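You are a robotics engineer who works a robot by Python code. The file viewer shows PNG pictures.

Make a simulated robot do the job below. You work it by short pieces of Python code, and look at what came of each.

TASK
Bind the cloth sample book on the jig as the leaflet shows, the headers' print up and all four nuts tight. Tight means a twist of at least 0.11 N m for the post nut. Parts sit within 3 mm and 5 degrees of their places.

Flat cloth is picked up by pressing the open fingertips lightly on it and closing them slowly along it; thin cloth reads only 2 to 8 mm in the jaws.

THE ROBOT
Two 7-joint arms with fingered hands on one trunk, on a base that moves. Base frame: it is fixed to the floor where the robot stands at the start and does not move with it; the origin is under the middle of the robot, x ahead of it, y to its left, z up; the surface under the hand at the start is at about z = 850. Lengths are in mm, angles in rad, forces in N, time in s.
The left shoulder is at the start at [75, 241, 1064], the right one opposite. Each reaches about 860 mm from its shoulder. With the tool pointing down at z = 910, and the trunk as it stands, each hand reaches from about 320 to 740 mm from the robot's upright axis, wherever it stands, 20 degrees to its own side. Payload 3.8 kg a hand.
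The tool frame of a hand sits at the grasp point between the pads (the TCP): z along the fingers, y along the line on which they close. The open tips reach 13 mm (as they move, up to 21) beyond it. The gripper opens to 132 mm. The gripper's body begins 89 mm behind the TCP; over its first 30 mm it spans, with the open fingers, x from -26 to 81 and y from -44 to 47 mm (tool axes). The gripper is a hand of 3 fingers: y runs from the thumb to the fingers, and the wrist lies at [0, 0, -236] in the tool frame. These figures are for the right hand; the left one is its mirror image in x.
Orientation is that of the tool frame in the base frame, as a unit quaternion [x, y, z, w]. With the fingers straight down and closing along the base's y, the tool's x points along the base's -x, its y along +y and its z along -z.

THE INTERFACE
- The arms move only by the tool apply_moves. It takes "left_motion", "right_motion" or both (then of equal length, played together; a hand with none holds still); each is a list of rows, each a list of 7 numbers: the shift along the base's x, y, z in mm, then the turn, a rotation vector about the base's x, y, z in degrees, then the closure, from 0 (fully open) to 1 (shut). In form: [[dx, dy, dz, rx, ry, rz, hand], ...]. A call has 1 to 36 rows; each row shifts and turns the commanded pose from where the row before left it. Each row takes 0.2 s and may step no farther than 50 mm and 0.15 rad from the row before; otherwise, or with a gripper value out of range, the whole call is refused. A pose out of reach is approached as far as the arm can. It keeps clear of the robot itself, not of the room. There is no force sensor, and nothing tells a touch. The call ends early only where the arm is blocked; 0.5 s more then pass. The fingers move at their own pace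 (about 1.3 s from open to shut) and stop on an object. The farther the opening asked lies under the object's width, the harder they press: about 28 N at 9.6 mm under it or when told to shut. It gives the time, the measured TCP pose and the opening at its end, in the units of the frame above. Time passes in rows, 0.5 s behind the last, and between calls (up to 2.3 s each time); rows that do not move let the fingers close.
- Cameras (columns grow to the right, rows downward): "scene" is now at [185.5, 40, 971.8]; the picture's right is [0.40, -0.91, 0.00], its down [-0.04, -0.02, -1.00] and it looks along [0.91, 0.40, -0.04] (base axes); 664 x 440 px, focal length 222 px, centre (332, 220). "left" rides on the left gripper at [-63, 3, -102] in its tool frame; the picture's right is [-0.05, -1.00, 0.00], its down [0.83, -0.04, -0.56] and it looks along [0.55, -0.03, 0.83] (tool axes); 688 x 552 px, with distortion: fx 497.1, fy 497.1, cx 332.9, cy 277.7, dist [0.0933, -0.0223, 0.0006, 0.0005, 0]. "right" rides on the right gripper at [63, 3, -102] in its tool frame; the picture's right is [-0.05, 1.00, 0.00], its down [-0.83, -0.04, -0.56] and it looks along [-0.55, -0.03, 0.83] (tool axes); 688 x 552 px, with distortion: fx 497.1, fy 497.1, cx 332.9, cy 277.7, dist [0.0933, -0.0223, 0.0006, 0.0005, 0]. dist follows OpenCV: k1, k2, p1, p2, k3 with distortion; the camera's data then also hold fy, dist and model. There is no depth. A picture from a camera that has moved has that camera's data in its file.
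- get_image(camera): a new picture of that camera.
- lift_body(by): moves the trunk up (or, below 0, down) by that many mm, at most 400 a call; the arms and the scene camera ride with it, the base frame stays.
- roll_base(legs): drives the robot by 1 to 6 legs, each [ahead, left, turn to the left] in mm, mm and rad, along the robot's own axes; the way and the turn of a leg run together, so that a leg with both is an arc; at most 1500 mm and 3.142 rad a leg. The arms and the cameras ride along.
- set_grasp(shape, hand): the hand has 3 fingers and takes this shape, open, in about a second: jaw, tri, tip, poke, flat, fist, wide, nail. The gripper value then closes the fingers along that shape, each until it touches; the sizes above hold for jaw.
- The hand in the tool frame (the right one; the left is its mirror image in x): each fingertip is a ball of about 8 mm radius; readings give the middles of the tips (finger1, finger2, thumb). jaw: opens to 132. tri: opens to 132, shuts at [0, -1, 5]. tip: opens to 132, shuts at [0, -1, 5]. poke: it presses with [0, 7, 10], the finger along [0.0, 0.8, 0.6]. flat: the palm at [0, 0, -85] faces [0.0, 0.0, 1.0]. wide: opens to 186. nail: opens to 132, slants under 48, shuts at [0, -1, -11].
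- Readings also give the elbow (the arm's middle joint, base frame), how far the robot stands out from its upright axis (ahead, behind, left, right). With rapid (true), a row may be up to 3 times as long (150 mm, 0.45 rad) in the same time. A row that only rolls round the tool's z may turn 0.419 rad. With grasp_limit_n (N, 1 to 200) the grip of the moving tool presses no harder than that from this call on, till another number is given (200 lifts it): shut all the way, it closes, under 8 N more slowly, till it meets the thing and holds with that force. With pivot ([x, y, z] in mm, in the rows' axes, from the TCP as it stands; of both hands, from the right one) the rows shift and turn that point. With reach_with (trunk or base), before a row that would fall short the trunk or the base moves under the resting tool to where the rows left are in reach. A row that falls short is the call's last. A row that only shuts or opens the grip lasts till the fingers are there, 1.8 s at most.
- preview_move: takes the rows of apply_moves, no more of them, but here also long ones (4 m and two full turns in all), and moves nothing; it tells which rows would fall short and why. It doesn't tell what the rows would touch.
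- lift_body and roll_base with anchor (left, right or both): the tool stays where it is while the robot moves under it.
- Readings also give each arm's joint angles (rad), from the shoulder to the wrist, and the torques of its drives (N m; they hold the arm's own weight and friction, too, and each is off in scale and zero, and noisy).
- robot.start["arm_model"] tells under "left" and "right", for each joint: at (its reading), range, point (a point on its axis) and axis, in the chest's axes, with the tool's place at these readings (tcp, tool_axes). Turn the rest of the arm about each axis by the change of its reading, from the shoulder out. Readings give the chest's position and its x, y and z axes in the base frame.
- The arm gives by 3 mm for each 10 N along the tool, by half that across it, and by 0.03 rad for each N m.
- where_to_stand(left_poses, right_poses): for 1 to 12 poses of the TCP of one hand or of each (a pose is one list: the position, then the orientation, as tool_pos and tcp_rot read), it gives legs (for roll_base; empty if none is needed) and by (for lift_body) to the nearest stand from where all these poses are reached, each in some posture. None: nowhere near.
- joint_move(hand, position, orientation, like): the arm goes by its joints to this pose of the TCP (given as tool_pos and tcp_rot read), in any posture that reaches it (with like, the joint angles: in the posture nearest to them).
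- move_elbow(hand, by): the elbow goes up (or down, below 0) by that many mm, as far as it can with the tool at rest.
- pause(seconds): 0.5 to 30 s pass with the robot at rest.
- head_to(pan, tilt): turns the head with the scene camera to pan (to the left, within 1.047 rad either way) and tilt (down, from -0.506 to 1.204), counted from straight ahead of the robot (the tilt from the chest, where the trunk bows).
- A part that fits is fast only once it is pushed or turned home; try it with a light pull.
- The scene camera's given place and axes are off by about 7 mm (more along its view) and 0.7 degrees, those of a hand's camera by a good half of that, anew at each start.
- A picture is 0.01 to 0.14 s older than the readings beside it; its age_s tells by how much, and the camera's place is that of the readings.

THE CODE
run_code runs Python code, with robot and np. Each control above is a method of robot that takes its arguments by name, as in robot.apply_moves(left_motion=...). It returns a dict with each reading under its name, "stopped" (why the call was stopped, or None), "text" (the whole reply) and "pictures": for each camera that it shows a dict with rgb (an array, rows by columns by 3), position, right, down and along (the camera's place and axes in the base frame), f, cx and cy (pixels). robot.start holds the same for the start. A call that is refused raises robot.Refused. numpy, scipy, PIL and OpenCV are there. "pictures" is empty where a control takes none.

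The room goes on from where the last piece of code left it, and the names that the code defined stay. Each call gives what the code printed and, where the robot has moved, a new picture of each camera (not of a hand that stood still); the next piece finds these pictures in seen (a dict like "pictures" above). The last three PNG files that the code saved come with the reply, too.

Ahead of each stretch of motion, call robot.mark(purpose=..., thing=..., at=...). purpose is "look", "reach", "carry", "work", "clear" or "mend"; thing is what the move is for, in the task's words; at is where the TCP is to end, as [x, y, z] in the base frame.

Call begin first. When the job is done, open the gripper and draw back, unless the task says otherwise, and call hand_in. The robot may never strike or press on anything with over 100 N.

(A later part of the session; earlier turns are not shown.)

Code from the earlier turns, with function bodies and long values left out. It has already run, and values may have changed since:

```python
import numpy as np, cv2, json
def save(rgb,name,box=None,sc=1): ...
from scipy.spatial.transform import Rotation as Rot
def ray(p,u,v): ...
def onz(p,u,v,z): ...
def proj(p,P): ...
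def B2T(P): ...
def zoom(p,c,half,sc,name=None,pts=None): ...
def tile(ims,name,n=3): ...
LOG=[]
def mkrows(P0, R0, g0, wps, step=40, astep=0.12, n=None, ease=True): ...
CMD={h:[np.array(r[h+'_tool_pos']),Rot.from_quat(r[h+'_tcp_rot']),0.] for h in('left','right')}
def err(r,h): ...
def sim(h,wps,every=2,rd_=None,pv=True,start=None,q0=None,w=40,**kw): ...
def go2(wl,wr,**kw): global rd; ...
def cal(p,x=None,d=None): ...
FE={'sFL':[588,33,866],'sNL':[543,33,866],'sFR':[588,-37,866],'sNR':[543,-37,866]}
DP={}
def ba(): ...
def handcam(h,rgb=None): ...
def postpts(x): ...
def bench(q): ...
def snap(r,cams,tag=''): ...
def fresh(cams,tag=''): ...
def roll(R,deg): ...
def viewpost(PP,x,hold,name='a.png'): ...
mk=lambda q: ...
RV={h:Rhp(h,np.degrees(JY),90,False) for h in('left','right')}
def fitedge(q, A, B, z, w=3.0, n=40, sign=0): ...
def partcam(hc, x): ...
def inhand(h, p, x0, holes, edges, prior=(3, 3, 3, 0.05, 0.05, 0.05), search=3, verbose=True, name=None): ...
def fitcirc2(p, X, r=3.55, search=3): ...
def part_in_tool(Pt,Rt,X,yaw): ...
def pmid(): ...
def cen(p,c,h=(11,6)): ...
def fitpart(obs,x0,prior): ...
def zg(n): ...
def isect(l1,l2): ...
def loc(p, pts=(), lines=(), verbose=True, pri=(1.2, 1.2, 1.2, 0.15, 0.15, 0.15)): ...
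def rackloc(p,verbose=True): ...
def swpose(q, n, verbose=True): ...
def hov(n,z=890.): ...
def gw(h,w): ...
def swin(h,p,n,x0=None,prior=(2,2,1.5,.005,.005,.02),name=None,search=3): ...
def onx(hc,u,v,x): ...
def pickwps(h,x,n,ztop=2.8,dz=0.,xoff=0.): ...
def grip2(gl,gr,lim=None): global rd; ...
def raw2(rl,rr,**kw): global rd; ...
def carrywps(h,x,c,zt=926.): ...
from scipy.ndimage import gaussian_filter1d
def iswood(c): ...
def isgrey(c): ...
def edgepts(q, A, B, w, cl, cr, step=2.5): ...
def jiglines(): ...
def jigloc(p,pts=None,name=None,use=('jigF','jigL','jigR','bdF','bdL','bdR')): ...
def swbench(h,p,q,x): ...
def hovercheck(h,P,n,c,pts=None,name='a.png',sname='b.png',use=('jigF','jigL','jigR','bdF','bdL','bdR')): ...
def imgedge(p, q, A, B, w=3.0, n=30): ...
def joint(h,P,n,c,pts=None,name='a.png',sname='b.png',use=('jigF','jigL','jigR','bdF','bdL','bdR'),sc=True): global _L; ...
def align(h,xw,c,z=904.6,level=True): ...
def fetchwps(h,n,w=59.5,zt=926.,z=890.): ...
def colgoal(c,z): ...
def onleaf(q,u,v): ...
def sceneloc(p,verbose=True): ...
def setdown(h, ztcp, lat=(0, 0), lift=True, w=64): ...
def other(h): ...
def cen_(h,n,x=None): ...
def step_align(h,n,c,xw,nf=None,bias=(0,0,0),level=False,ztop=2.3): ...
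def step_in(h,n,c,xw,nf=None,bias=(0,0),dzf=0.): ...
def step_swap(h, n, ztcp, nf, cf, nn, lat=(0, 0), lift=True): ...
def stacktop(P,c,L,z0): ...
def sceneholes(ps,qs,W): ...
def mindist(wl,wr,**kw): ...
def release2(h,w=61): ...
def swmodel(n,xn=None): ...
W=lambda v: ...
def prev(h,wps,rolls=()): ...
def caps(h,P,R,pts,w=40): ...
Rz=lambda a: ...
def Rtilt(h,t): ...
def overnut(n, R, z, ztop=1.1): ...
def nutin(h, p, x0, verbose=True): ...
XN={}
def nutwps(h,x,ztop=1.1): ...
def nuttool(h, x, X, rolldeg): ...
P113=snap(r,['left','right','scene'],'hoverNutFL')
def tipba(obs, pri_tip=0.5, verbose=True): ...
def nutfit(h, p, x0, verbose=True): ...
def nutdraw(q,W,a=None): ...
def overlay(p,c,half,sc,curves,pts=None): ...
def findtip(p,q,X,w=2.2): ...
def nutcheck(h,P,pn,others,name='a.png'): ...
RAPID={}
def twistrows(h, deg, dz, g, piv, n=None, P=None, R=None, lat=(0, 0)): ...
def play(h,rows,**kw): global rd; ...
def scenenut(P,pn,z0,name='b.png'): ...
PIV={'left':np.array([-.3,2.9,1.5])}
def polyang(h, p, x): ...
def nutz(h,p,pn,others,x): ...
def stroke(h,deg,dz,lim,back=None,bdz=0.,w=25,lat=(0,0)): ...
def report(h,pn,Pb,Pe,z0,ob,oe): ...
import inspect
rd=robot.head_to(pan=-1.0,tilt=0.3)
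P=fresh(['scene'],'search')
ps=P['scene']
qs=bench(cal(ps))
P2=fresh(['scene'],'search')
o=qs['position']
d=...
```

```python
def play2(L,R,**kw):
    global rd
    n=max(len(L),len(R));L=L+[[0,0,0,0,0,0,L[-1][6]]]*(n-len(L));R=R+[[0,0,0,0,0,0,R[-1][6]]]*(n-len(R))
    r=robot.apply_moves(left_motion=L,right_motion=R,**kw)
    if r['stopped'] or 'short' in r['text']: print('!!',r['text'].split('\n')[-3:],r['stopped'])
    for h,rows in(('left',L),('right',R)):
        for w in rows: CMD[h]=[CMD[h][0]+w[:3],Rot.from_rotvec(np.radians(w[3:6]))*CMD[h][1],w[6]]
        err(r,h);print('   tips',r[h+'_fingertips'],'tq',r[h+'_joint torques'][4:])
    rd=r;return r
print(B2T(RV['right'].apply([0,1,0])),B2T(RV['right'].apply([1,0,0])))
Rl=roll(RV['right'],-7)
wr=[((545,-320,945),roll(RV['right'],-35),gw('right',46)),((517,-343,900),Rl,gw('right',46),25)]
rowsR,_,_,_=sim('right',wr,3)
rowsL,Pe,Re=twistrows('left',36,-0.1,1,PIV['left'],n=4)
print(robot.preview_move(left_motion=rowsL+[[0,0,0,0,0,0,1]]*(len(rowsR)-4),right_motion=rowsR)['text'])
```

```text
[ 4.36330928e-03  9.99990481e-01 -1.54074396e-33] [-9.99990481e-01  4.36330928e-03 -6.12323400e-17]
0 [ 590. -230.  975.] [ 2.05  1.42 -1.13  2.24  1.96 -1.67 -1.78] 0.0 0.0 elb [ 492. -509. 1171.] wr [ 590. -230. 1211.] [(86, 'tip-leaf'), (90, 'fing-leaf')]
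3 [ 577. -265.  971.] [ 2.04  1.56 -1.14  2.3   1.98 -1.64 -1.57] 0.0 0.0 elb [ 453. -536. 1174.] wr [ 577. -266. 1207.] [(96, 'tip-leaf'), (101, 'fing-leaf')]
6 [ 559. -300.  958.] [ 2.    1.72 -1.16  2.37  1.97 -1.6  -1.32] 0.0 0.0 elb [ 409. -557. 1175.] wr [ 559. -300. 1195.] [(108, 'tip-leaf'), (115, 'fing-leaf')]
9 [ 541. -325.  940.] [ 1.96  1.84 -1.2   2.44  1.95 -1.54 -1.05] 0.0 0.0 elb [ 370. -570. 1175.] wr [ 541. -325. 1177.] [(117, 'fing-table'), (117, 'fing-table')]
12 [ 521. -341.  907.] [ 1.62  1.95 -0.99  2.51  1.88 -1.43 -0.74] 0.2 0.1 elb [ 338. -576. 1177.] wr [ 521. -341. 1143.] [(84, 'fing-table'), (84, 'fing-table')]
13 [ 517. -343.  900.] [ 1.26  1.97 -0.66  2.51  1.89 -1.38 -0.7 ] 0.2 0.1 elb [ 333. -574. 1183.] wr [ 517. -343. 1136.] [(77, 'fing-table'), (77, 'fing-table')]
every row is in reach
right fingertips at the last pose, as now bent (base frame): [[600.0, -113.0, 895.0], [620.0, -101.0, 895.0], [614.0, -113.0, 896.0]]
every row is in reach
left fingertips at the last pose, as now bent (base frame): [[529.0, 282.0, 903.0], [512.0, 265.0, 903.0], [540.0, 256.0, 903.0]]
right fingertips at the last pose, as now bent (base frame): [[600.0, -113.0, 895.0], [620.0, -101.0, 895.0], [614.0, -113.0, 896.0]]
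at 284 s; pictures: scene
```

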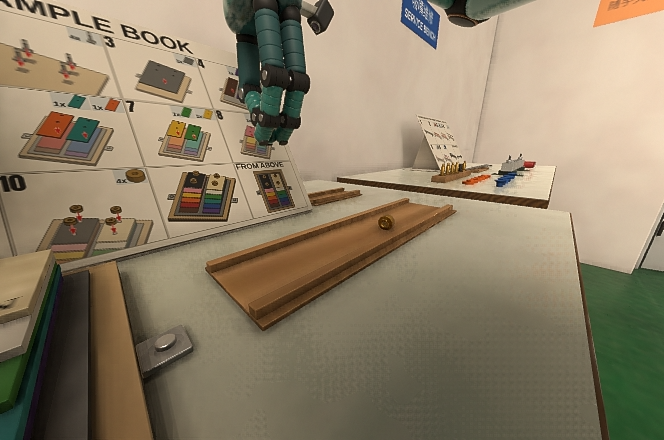

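```python
print([j['range'] for j in robot.start['arm_model']['right']['joints']] if 'joints' in robot.start['arm_model']['right'] else robot.start['arm_model']['right'].keys())
wr2=wr+[((517,-343,872),None,None,15),((517,-326,876),None,None,15),((517,-330,864),None,None,15)]
_=sim('right',wr2,2)
```

```text
dict_keys(['at', 'range', 'point', 'axis', 'slides', 'tcp', 'tool_axes'])
0 [ 590. -230.  975.] [ 2.05  1.42 -1.13  2.24  1.96 -1.67 -1.78] 0.0 0.0 elb [ 492. -509. 1171.] wr [ 590. -230. 1211.] [(86, 'tip-leaf'), (90, 'fing-leaf')]
2 [ 582. -252.  974.] [ 2.04  1.5  -1.13  2.27  1.97 -1.66 -1.66] 0.0 0.0 elb [ 469. -526. 1173.] wr [ 582. -252. 1210.] [(92, 'tip-leaf'), (96, 'fing-leaf')]
4 [ 571. -278.  968.] [ 2.03  1.61 -1.15  2.32  1.98 -1.63 -1.49] 0.0 0.0 elb [ 438. -544. 1174.] wr [ 571. -278. 1204.] [(100, 'tip-leaf'), (105, 'fing-leaf')]
6 [ 560. -300.  958.] [ 2.    1.71 -1.16  2.37  1.97 -1.6  -1.32] 0.0 0.0 elb [ 409. -557. 1175.] wr [ 560. -300. 1195.] [(108, 'tip-leaf'), (115, 'fing-leaf')]
8 [ 547. -317.  947.] [ 1.98  1.8  -1.19  2.41  1.96 -1.56 -1.14] 0.0 0.0 elb [ 382. -566. 1175.] wr [ 547. -317. 1184.] [(116, 'tip-leaf'), (124, 'fing-table')]
10 [ 532. -332.  931.] [ 1.94  1.89 -1.22  2.47  1.93 -1.51 -0.96] 0.0 0.0 elb [ 355. -573. 1176.] wr [ 532. -332. 1167.] [(108, 'fing-table'), (108, 'fing-table')]
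12 [ 518. -342.  907.] [ 1.46  1.96 -0.83  2.51  1.9  -1.42 -0.76] 0.3 0.1 elb [ 334. -575. 1180.] wr [ 519. -343. 1143.] [(84, 'fing-table'), (84, 'fing-table')]
14 [ 517. -343.  875.] [ 0.91  1.96 -0.39  2.51  1.82 -1.32 -0.68] 0.1 0.0 elb [ 339. -574. 1178.] wr [ 517. -343. 1111.] [(52, 'fing-table'), (52, 'fing-table')]
16 [ 517. -326.  873.] [ 0.75  1.58 -0.07  2.51  1.73 -1.69 -0.53] 0.8 0.3 elb [ 374. -585. 1069.] wr [ 519. -327. 1110.] [(50, 'fing-table'), (50, 'fing-table')]
17 [ 517. -330.  864.] [ 0.7   1.52 -0.02  2.51  1.68 -1.74 -0.54] 0.6 0.2 elb [ 371. -585. 1047.] wr [ 518. -331. 1100.] [(41, 'fing-table'), (41, 'fing-table')]
every row is in reach
right fingertips at the last pose, as now bent (base frame): [[595.0, -102.0, 859.0], [615.0, -89.0, 859.0], [609.0, -102.0, 860.0]]
at 287 s; pictures: scene
```

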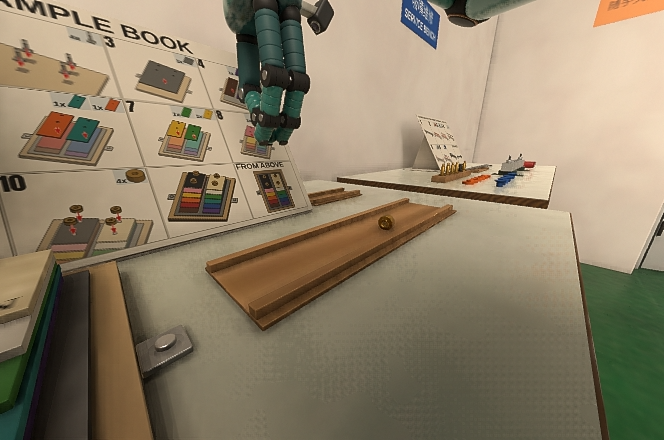

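```python
robot.mark(purpose='work',thing='post nut (far left), tightening',at=[float(v) for v in Pe])
wr=[((545,-325,935),roll(RV['right'],-15),gw('right',46),30)]
rowsR,_,_=mkrows(*CMD['right'],wr)
print(len(rowsR))
r=play2(rowsL,rowsR,grasp_limit_n=14)
P=snap(r,['left','right','scene'],'FLend')
x=nutfit('left',P['left'],XN['left']);print(polyang('left',P['left'],x));nutz('left',P['left'],'FL',['FR','NR','NL'],x)
save(P['right']['rgb'],'a.png',sc=1.5)
```

```text
12
left at [591.5  31.6 905.5] err [ 1.3 -0.8 -2.8] [0.28 0.06 0.05] w 10.6 q [1.852, 0.894, -1.019, 2.154, 1.686, -1.768, -2.608] t 290.3
   tips [[-11.9, 13.1, 4.9], [12.1, 12.5, 4.7], [-0.5, -12.9, 3.9]] tq [0.37, 0.2, 0.0]
right at [ 545.1 -326.7  936.6] err [ 0.1 -1.7  1.6] [ 0.02  0.23 -0.06] w 45.5 q [1.901, 1.838, -1.161, 2.423, 1.934, -1.534, -0.787] t 290.3
   tips [[12.2, 29.9, 4.9], [-11.8, 29.4, 5.0], [0.1, -32.8, 4.2]] tq [0.01, 0.0, -0.28]
left nut in tool [-0.14  3.37  0.53] r 3.55 e 0.1
(np.float64(2.2), 144, array([9.18, 0.17, 0.29]), np.float64(0.176))
2 tips; TCP [592.52  33.09 906.94] nut top [590.6   35.97 905.34]
at 290 s; pictures: scene, right, left, a.png
```

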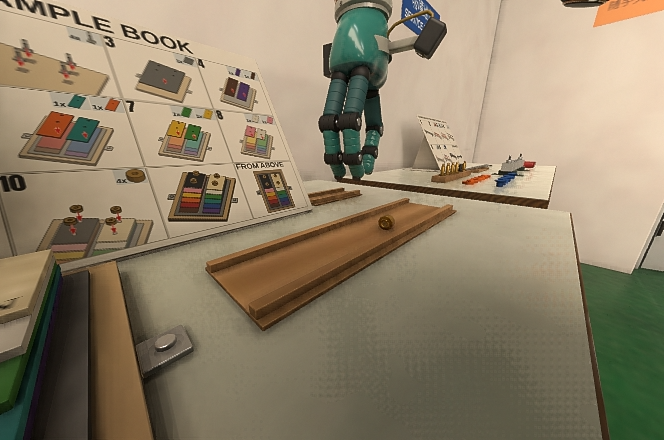

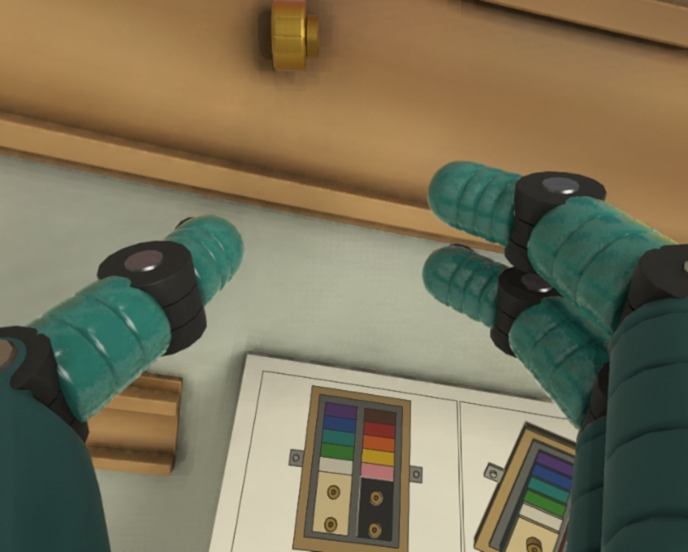

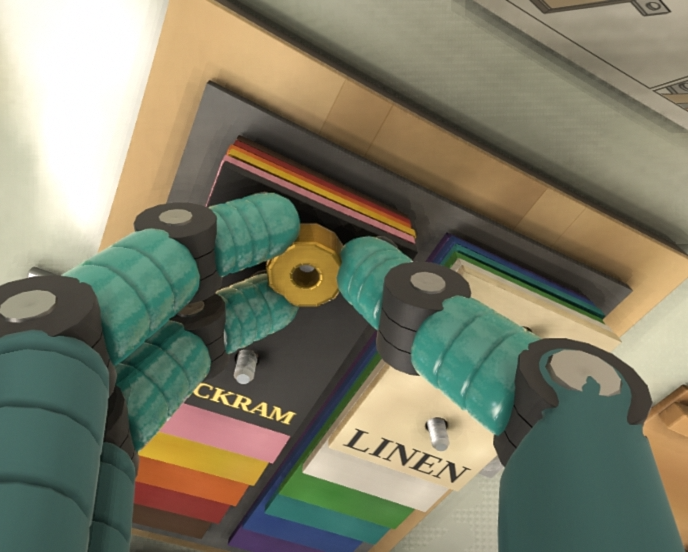

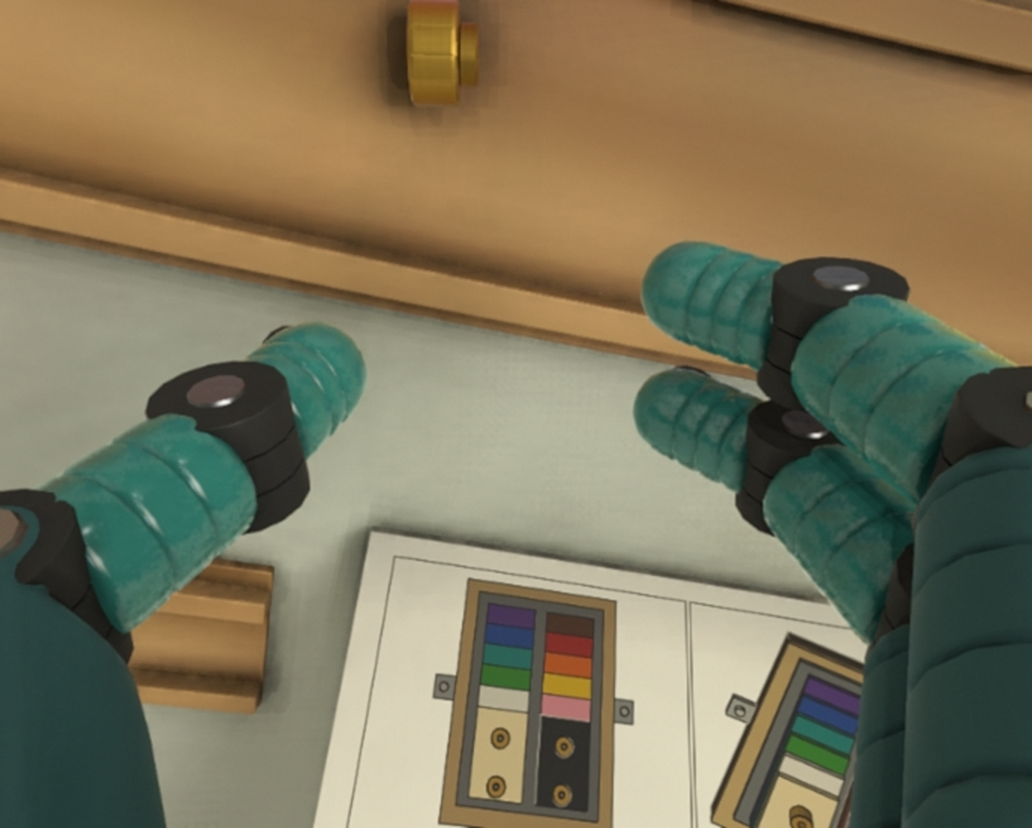

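```python
robot.mark(purpose='work',thing='post nut (far left), tightening',at=[float(v) for v in CMD['left'][0]])
Pb,Pe=stroke('left',105,-0.2,14,back=225,bdz=0.2,w=24)
for Q in(Pb,Pe):
    x=nutfit('left',Q['left'],XN['left'],False);print(polyang('left',Q['left'],x),x[:3].round(2));nutz('left',Q['left'],'FL',['FR','NR','NL'],x)
tile([zoom(Q['left'],(310,268),80,4) for Q in(Pb,Pe)],'a.png',2)
```

```text
left at [588.   36.7 906.6] err [ 1.3  0.2 -1.9] [ 0.09 -0.16  0.14] w 22.8 q [2.018, 0.988, -1.213, 2.192, 1.751, -1.588, 1.302] t 294.1
   tips [[-12.2, 19.5, 4.4], [12.3, 19.7, 4.9], [0.2, -21.3, 4.0]] tq [12.97, 2.77, 4.48, -1.02, -0.04, -0.11, 0.03]
left at [593.6  38.4 906. ] err [ 2.3  1.1 -2.3] [-0.25  0.16 -0.34] w 6.8 q [1.904, 0.953, -1.096, 2.166, 1.716, -1.679, -0.552] t 296.5
   tips [[-12.1, 12.2, 4.7], [11.9, 10.6, 5.0], [-0.2, -10.7, 4.1]] tq [13.51, 1.77, 5.09, -0.44, 0.17, 0.7, -0.04]
(np.float64(19.1), 107, array([ 9.51, -0.27, -0.05]), np.float64(0.053)) [-0.59  2.83  0.53]
loc left 0 pts 2 lines d [ 0.17 -0.85  0.13  0.04  0.01 -0.02] res [ 0.  -0.1 -0.  -0.1]
[('jigF', 28), ('jigL', 41)]
1 tips; TCP [587.78  36.45 907.2 ] nut top [590.54  35.62 905.46]
(np.float64(12.0), 63, array([ 9.37, -0.35, -0.15]), np.float64(0.153)) [-0.51  2.85  0.53]
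loc left 0 pts 2 lines d [-0.6  -0.01  0.22 -0.   -0.02 -0.01] res [-0.  -0.  -0.  -0.1]
[('jigF', 19), ('jigL', 24)]
1 tips; TCP [592.58  36.97 906.94] nut top [590.39  35.04 906.59]
at 297 s; pictures: scene, left, a.png
```

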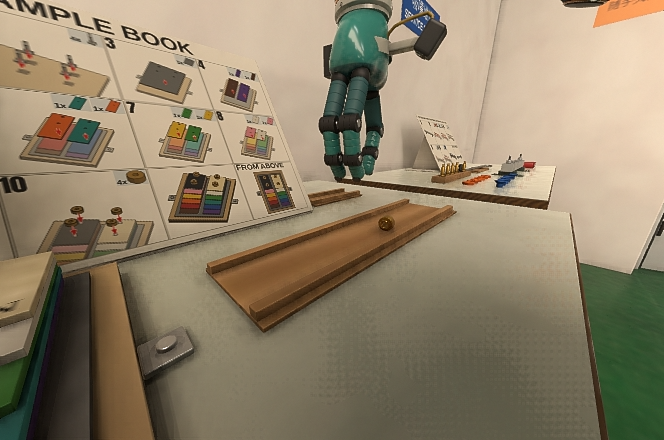

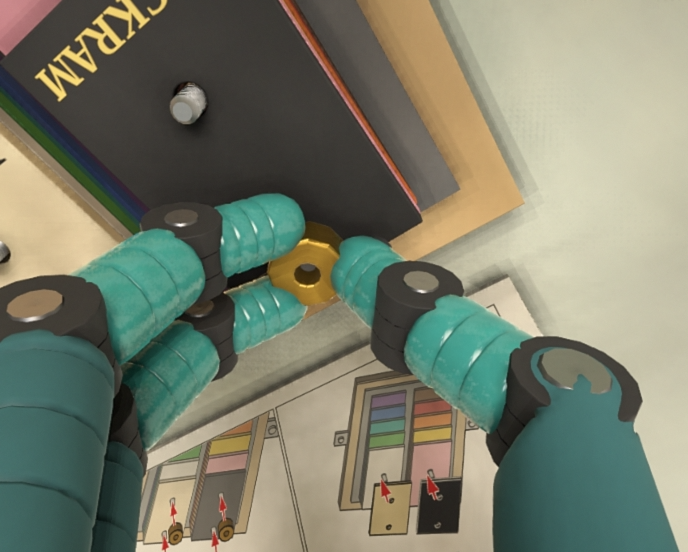

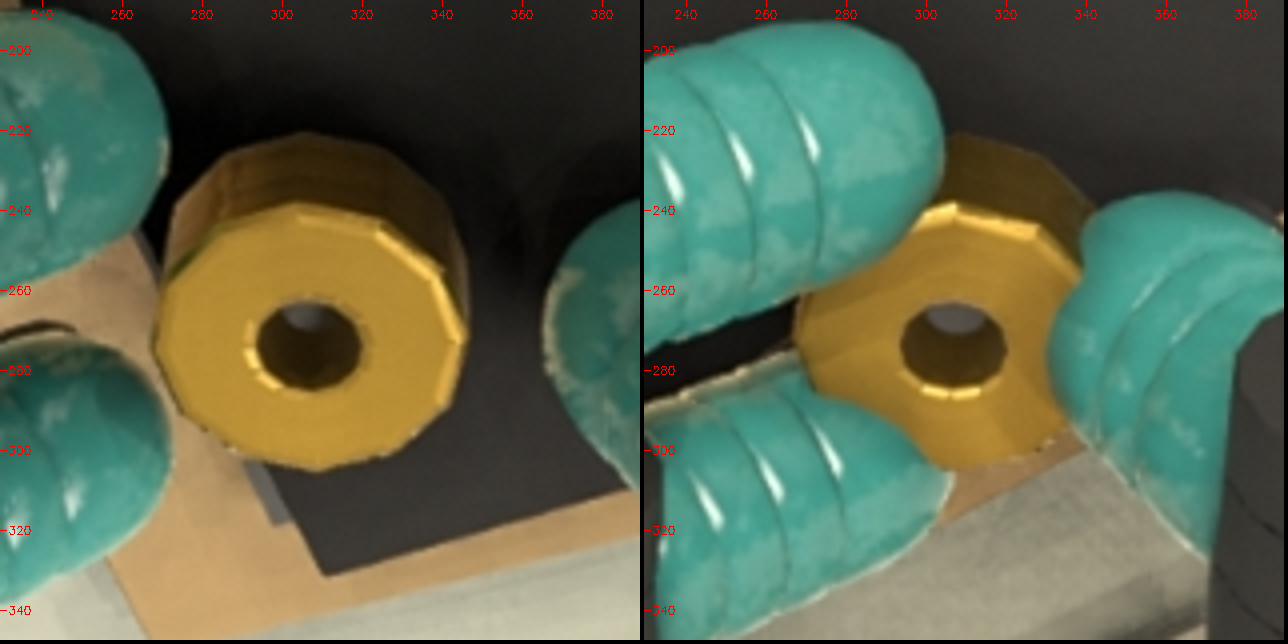

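```python
def bore(h,p,x=None,ret=False):
    # rectified view of the nut's bore (tool frame, top plane); returns the offset of the tip's edge from the bore's centre
    x=nutfit(h,p,XN[h],False) if x is None else x
    hc=handcam(h,p['rgb']);s=np.arange(-4.5,4.5,.03);sg=1 if h=='right' else -1
    Y,X=np.meshgrid(s,s);pts=np.stack([x[0]-sg*X.ravel(),x[1]+Y.ravel(),np.full(X.size,x[2])],1)
    uv=proj(hc,pts).astype(np.float32);im=cv2.remap(np.ascontiguousarray(p['rgb']),uv[:,0].reshape(X.shape),uv[:,1].reshape(X.shape),cv2.INTER_CUBIC)
    m=im[:,abs(s)<.7].astype(float).mean(1);b=gaussian_filter1d(m[:,2],3,order=1);rr=gaussian_filter1d(m[:,0],3,order=1)
    k=(s>-2.4)&(s<2.4);e=s[k][b[k].argmin()];lo=s[s>2][rr[s>2].argmax()]
    return (round(e,2),round(lo,2),round(lo-e,2)),im
ims=[]
for l in LOG[290:]:
    if l['cam']=='left' and not l['tag'].startswith('lost'):
        o,im=bore('left',l);print(l['id'],l['tag'],l['rd']['clock'],l['rd']['left_joint angles'][6],o);im=im.copy();cv2.putText(im,str(l['id']),(5,20),0,.6,(255,0,0),2);ims.append(im)
tile(ims,'a.png',5)
```

```text
291 twFL1 232.8 -2.683 (np.float64(-2.28), np.float64(3.6), np.float64(5.88))
293 openFL1 233.9 -2.679 (np.float64(-2.31), np.float64(3.63), np.float64(5.94))
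295 backFL1 237.5 2.702 (np.float64(-2.28), np.float64(3.48), np.float64(5.76))
297 twFL2 241.5 -1.998 (np.float64(-2.28), np.float64(3.3), np.float64(5.58))
299 twFL3 242.4 -2.204 (np.float64(-2.37), np.float64(3.33), np.float64(5.7))
302 back 247.7 2.704 (np.float64(-2.31), np.float64(3.69), np.float64(6.0))
304 stroke 251.7 -2.681 (np.float64(-2.25), np.float64(3.45), np.float64(5.7))
306 back 256.2 2.705 (np.float64(1.38), np.float64(3.69), np.float64(2.31))
308 stroke 260.3 -2.684 (np.float64(-1.86), np.float64(3.69), np.float64(5.55))
310 back 264.8 2.7 (np.float64(-1.92), np.float64(3.45), np.float64(5.37))
312 stroke 269.9 -2.005 (np.float64(-1.35), np.float64(3.27), np.float64(4.62))
322 FLend 290.3 -2.608 (np.float64(-1.29), np.float64(3.72), np.float64(5.01))
325 back 294.1 1.302 (np.float64(-1.26), np.float64(3.27), np.float64(4.53))
327 stroke 296.5 -0.552 (np.float64(-1.11), np.float64(3.03), np.float64(4.14))
at 297 s; pictures: a.png
```

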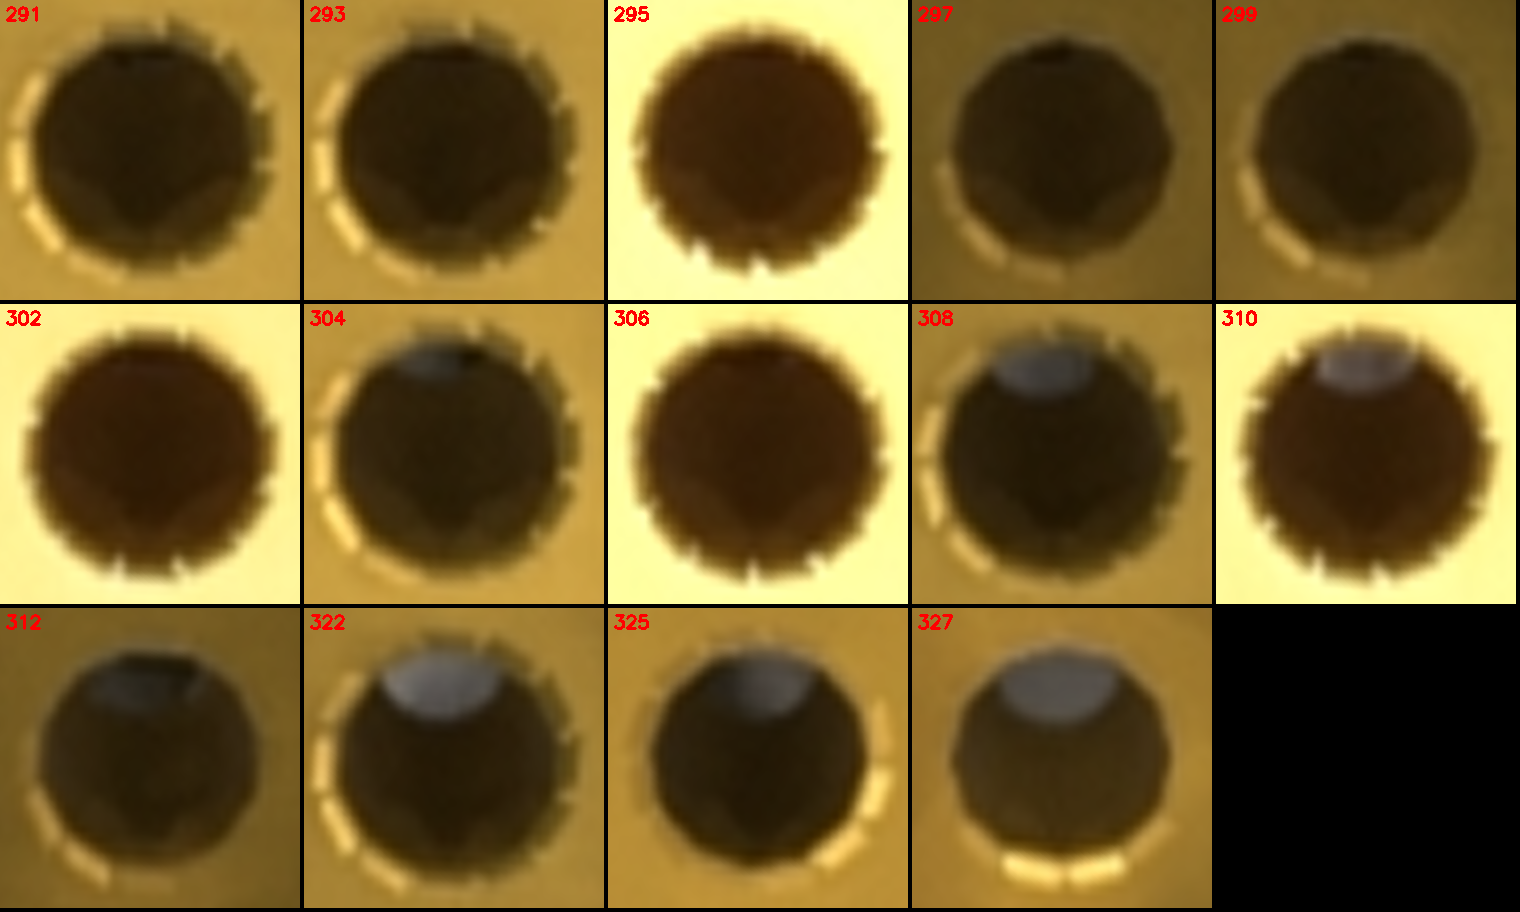

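```python
def chk(h,Q,pn,oth):
    x=nutfit(h,Q[h],XN[h],False);o,im=bore(h,Q[h],x);print('poly',polyang(h,Q[h],x)[:2],'xy',x[:2].round(2),'tip edge',o[0],'q7',Q[h]['rd'][h+'_joint angles'][6]);return im
rows,_,_=twistrows('left',105,-0.5,1,PIV['left']);r=play('left',rows,grasp_limit_n=14)
Q=snap(r,['left'],'stroke');im=chk('left',Q,'FL',[]);nutz('left',Q['left'],'FL',['FR','NR','NL'],nutfit('left',Q['left'],XN['left'],False))
tile([zoom(Q['left'],(310,268),80,4),im],'a.png',2)
```

```text
left at [595.1  33.  907. ] err [ 4.2  0.2 -0.8] [ 0.3  -0.05 -0.28] w 6.3 q [1.866, 0.902, -1.04, 2.15, 1.689, -1.751, -2.363] t 298.5
   tips [[-12.2, 8.9, 3.0], [11.7, 7.1, 3.4], [-0.2, -8.5, 2.0]] tq [13.45, 2.47, 4.61, 0.28, 0.73, -0.14, -0.12]
poly (np.float64(25.2), 53) xy [1.18 3.95] tip edge -1.32 q7 -2.363
loc left 0 pts 2 lines d [ 0.59  1.25  0.83 -0.05  0.06 -0.05] res [ 0.1 -0.2  0.  -0.2]
[('jigF', 44), ('jigL', 44)]
1 tips; TCP [593.41  32.01 907.55] nut top [591.06  35.1  908.91]
at 299 s; pictures: scene, left, a.png
```

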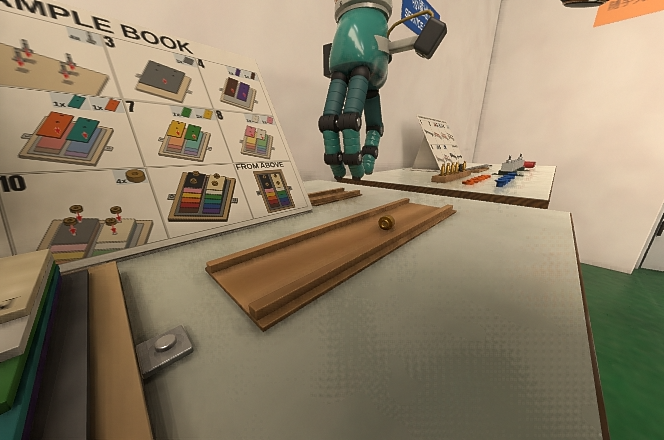

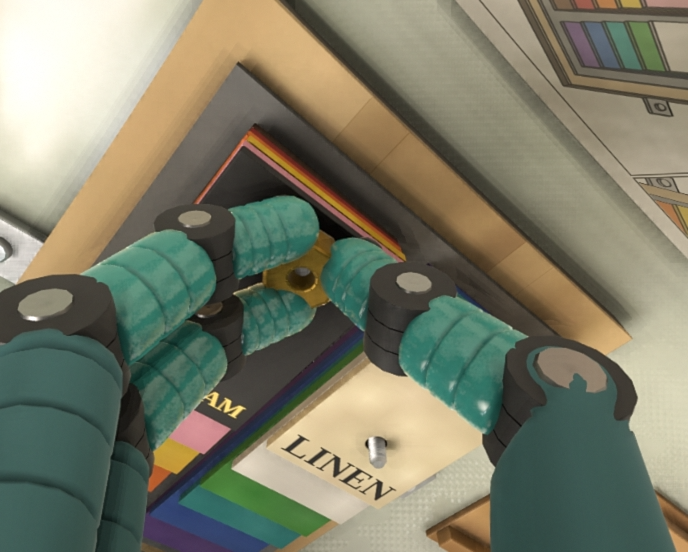

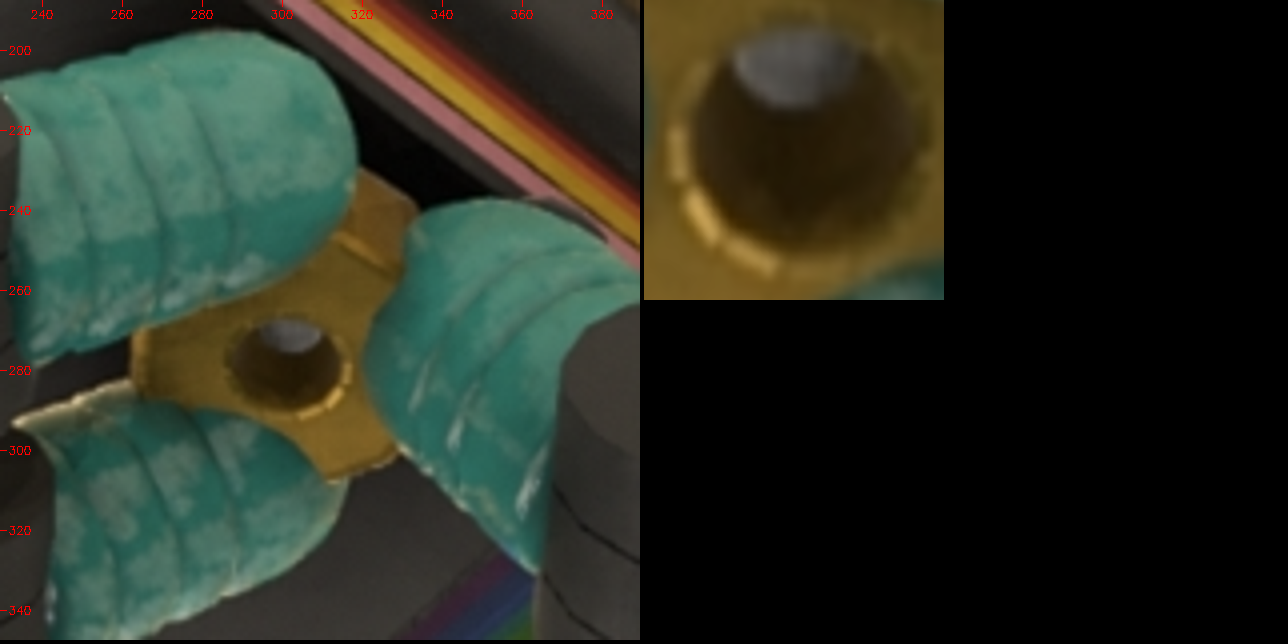

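```python
ims=[]
for i in(303,305,309,311,313,317):
    ps=LOG[i]
    if ps['cam']!='scene': continue
    qs=bench(cal(ps,None,DP[P113['scene']['id']]));X=np.r_[FE['ptFL'][:2],905.4];c=proj(qs,X-[0,0,4])[0]
    r=ps['rd'];Rt=Rot.from_quat(r['left_tcp_rot']);T=[B2T(np.array(r['left_tool_pos'])+Rt.apply(t)) for t in r['left_fingertips']]
    print(i,np.round(T,1).tolist())
    ims.append(zoom(ps,c,(34,24),9))
tile(ims,'a.png',2)
tile([zoom(LOG[i],(310,268),100,3) for i in(312,322,325,327)]+[zoom(Q['left'],(310,268),100,3)],'b.png',3)
```

```text
303 [[609.7, 45.3, 905.3], [588.8, 57.3, 905.0], [578.6, 16.2, 905.0]]
305 [[598.6, 49.4, 901.3], [577.1, 40.7, 902.7], [596.4, 20.5, 903.4]]
309 [[600.9, 49.2, 902.2], [577.8, 40.9, 904.3], [597.7, 21.4, 904.3]]
311 [[609.9, 45.1, 902.2], [590.4, 57.8, 902.3], [578.6, 15.9, 902.9]]
313 [[588.7, 50.6, 900.6], [576.9, 29.6, 900.7], [604.2, 28.2, 901.1]]
317 [[588.7, 50.6, 900.6], [576.9, 29.6, 900.7], [604.2, 28.2, 901.1]]
at 299 s; pictures: a.png, b.png
```

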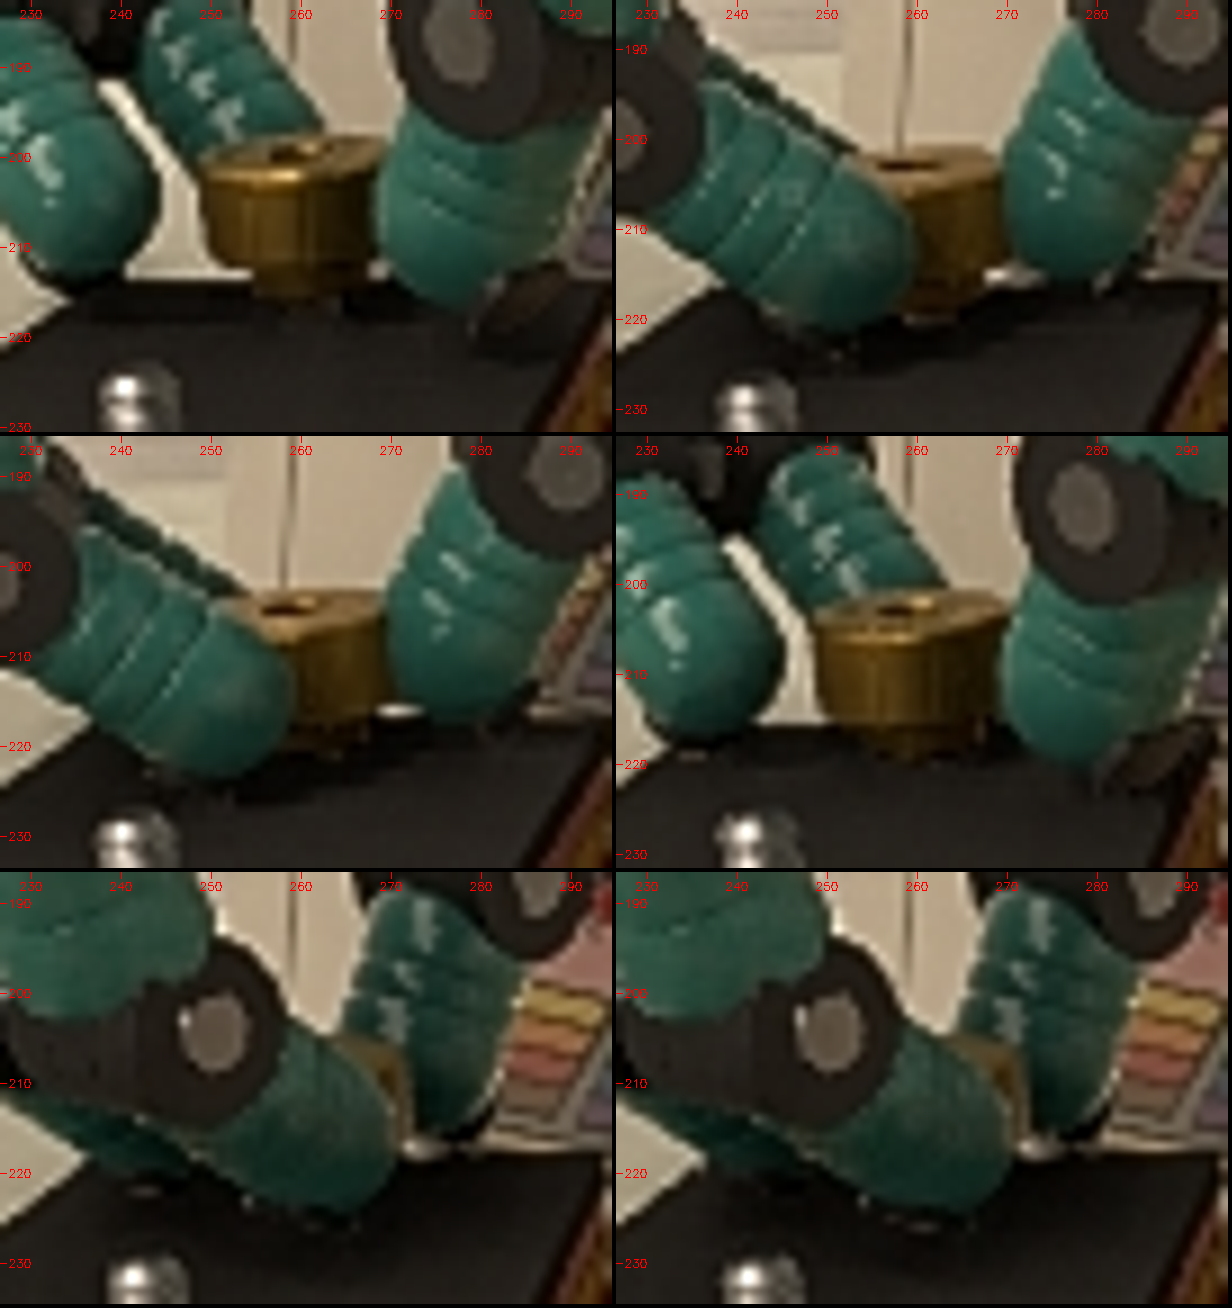

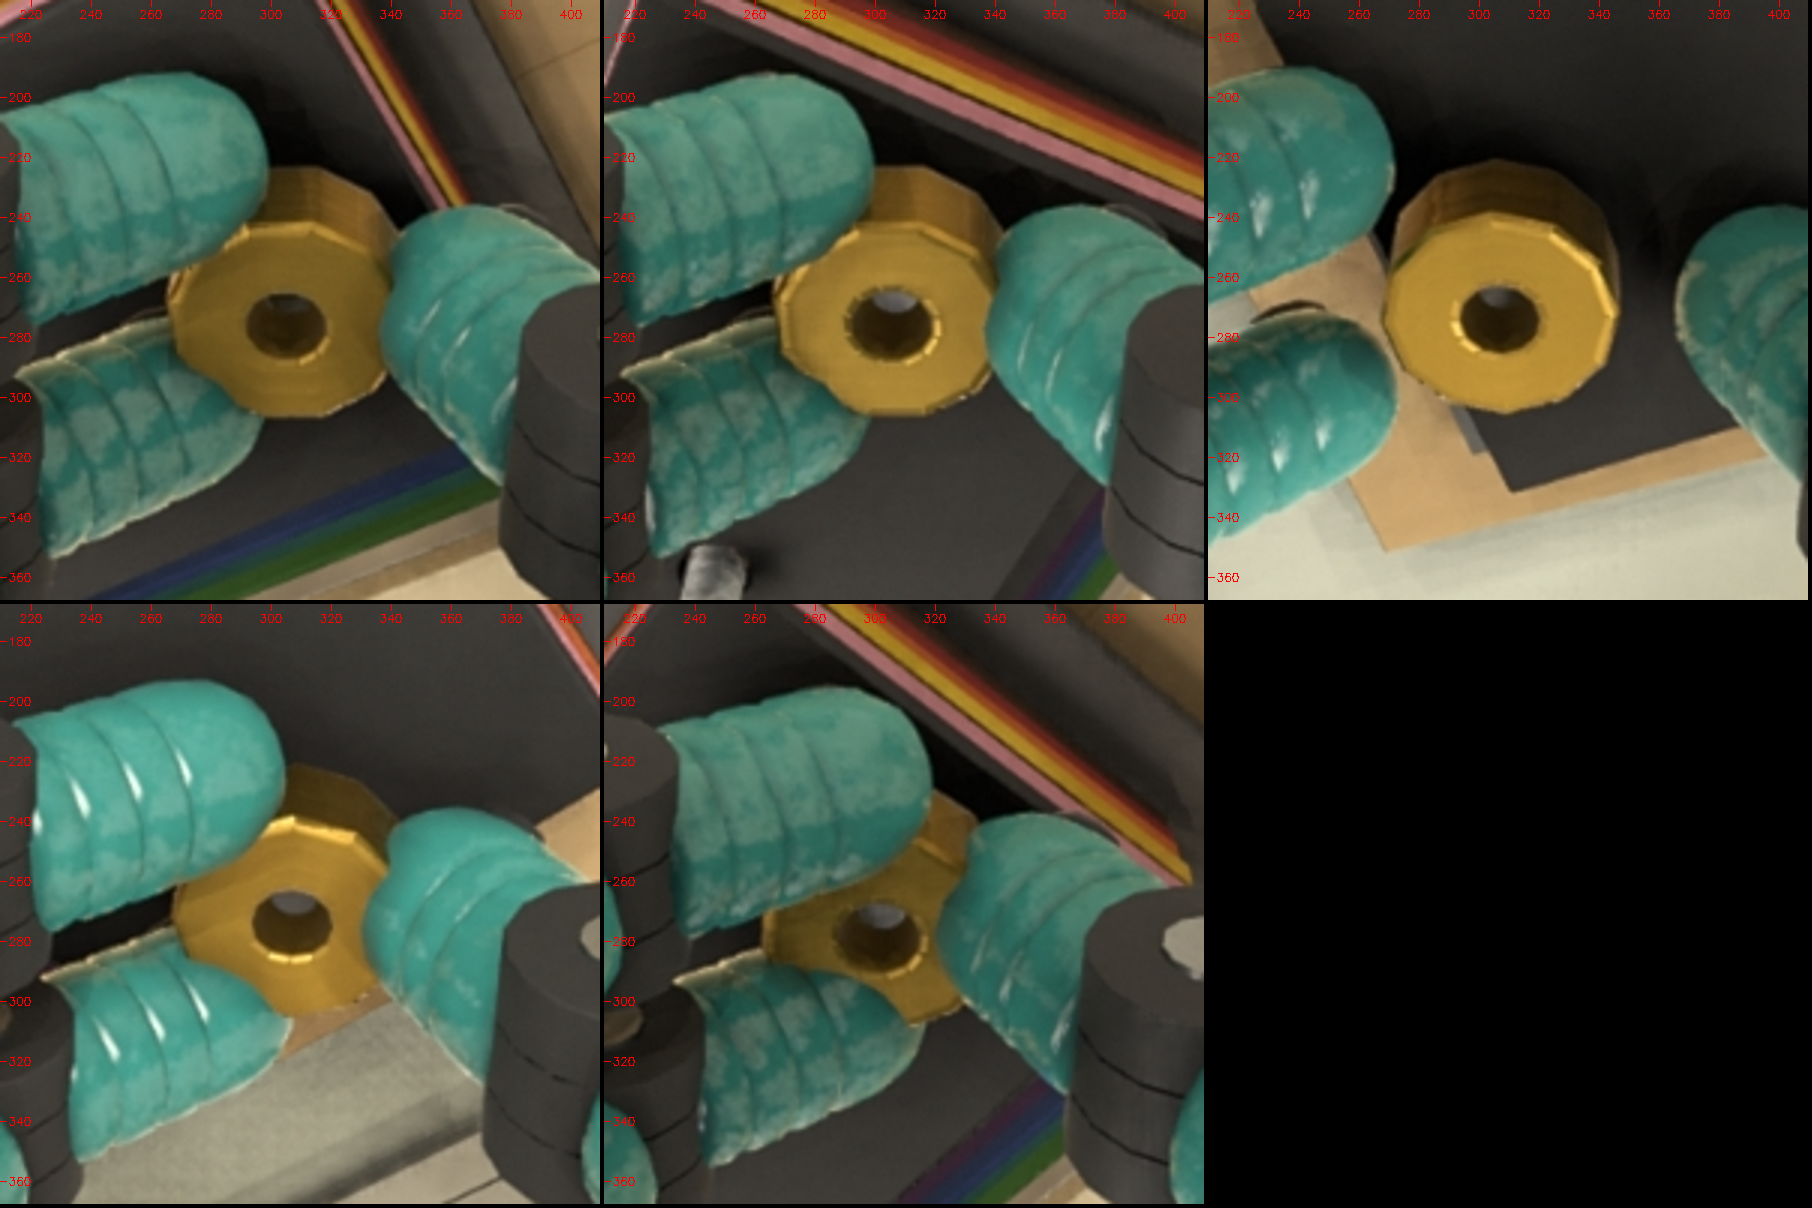

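```python
robot.mark(purpose='work',thing='post nut (far left), final nip',at=[float(v) for v in CMD['left'][0]])
h='left';rows,_,_=twistrows(h,-120,-0.7,gw(h,24),PIV[h]);play(h,[[0,0,0,0,0,0,gw(h,24)]]+rows)
Pb=snap(rd,['left'],'back');im0=chk(h,Pb,'FL',[]);nutz(h,Pb[h],'FL',['FR','NR','NL'],nutfit(h,Pb[h],XN[h],False))
tile([zoom(Pb['left'],(310,268),80,4),im0],'a.png',2);print(B2T(CMD[h][0]))
```

```text
left at [591.9  38.  905.8] err [ 1.2  0.2 -1.3] [ 0.01  0.17 -0.06] w 24.7 q [1.922, 0.96, -1.11, 2.169, 1.723, -1.672, -0.284] t 302.7
   tips [[-11.5, 19.5, 4.3], [12.5, 20.6, 4.8], [-0.6, -21.0, 4.0]] tq [13.42, 3.65, 4.85, -0.14, 0.04, -0.07, -0.05]
poly (np.float64(27.8), 107) xy [-0.21  2.72] tip edge -0.9 q7 -0.284
loc left 0 pts 2 lines d [-0.25  0.    0.09  0.01 -0.01  0.09] res [-0.7  0.7  0.1 -0.1]
[('jigF', 11), ('jigL', 29)]
1 tips; TCP [591.6   37.48 906.63] nut top [590.54  34.97 905.89]
[590.67128954  37.78144882 907.1302189 ]
at 303 s; pictures: scene, left, a.png
```

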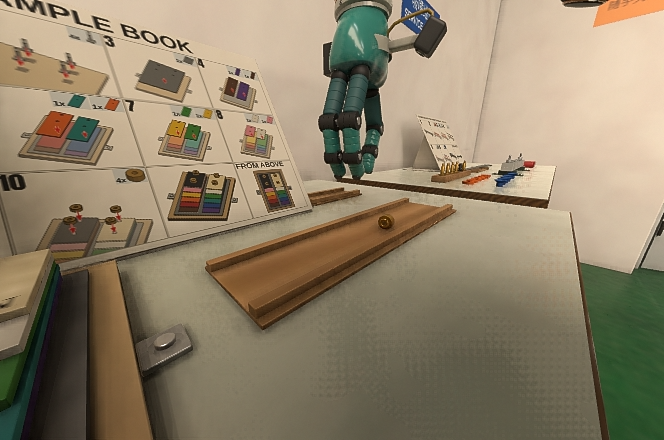

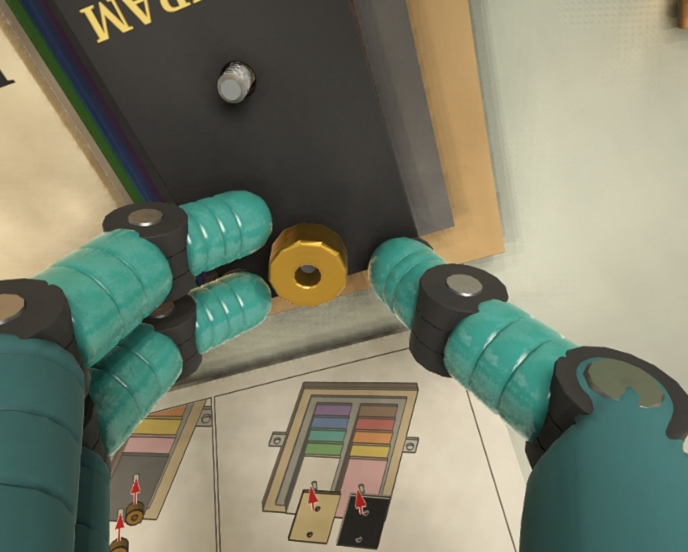

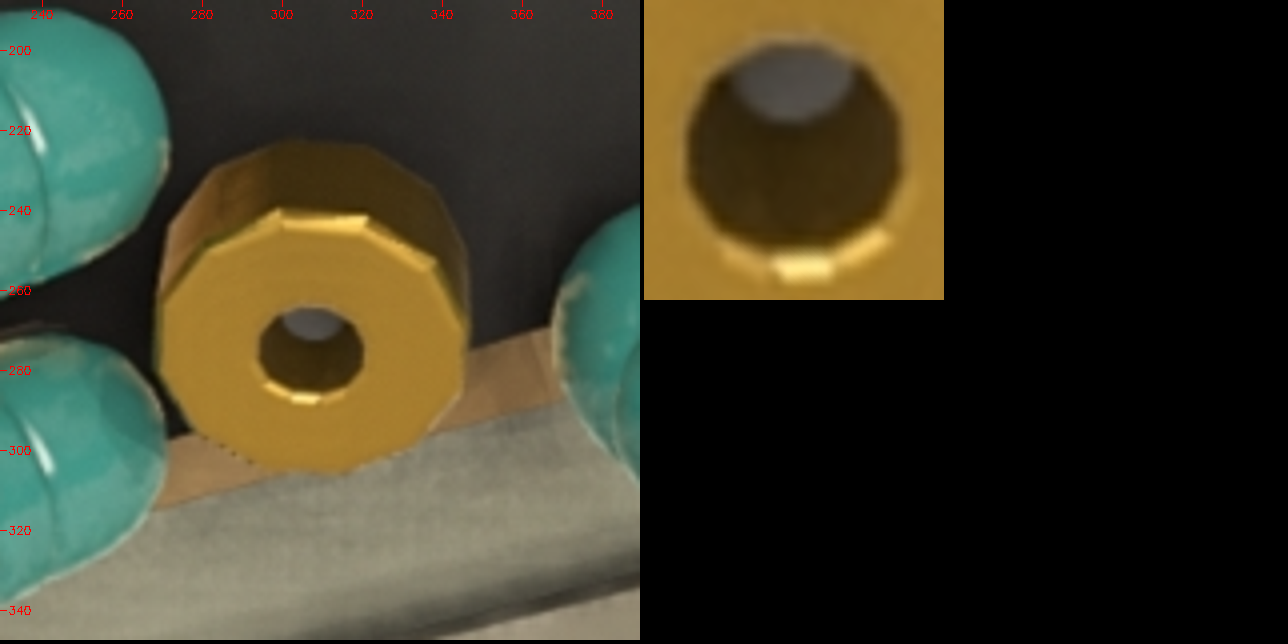

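```python
rows,_,_=twistrows(h,105,-0.4,1,PIV[h]);r=play(h,[[0,0,-0.8,0,0,0,gw(h,24)],[0,0,0,0,0,0,1]]+rows,grasp_limit_n=22)
Pe=snap(r,['left'],'stroke');im1=chk(h,Pe,'FL',[]);nutz(h,Pe[h],'FL',['FR','NR','NL'],nutfit(h,Pe[h],XN[h],False))
tile([zoom(Pe['left'],(310,268),80,4),im1],'a.png',2);print(B2T(CMD[h][0]))
```

```text
left at [598.9  32.3 906.8] err [ 7.4 -0.9  0.9] [-0.04 -0.02 -0.04] w 0.0 q [1.873, 0.908, -1.045, 2.138, 1.691, -1.74, -2.11] t 305.0
   tips [[-12.0, -6.0, -2.4], [12.2, -5.5, -2.6], [0.3, -3.4, 1.2]] tq [10.91, 2.34, 2.38, 2.62, 2.56, -1.91, -0.01]
poly (np.float64(7.5), 4) xy [-2.41  3.32] tip edge -2.01 q7 -2.11
2 tips; TCP [598.35  30.09 907.81] nut top [595.35  31.82 902.92]
[591.50258515  33.2183264  905.9302189 ]
at 306 s; pictures: scene, left, a.png
```

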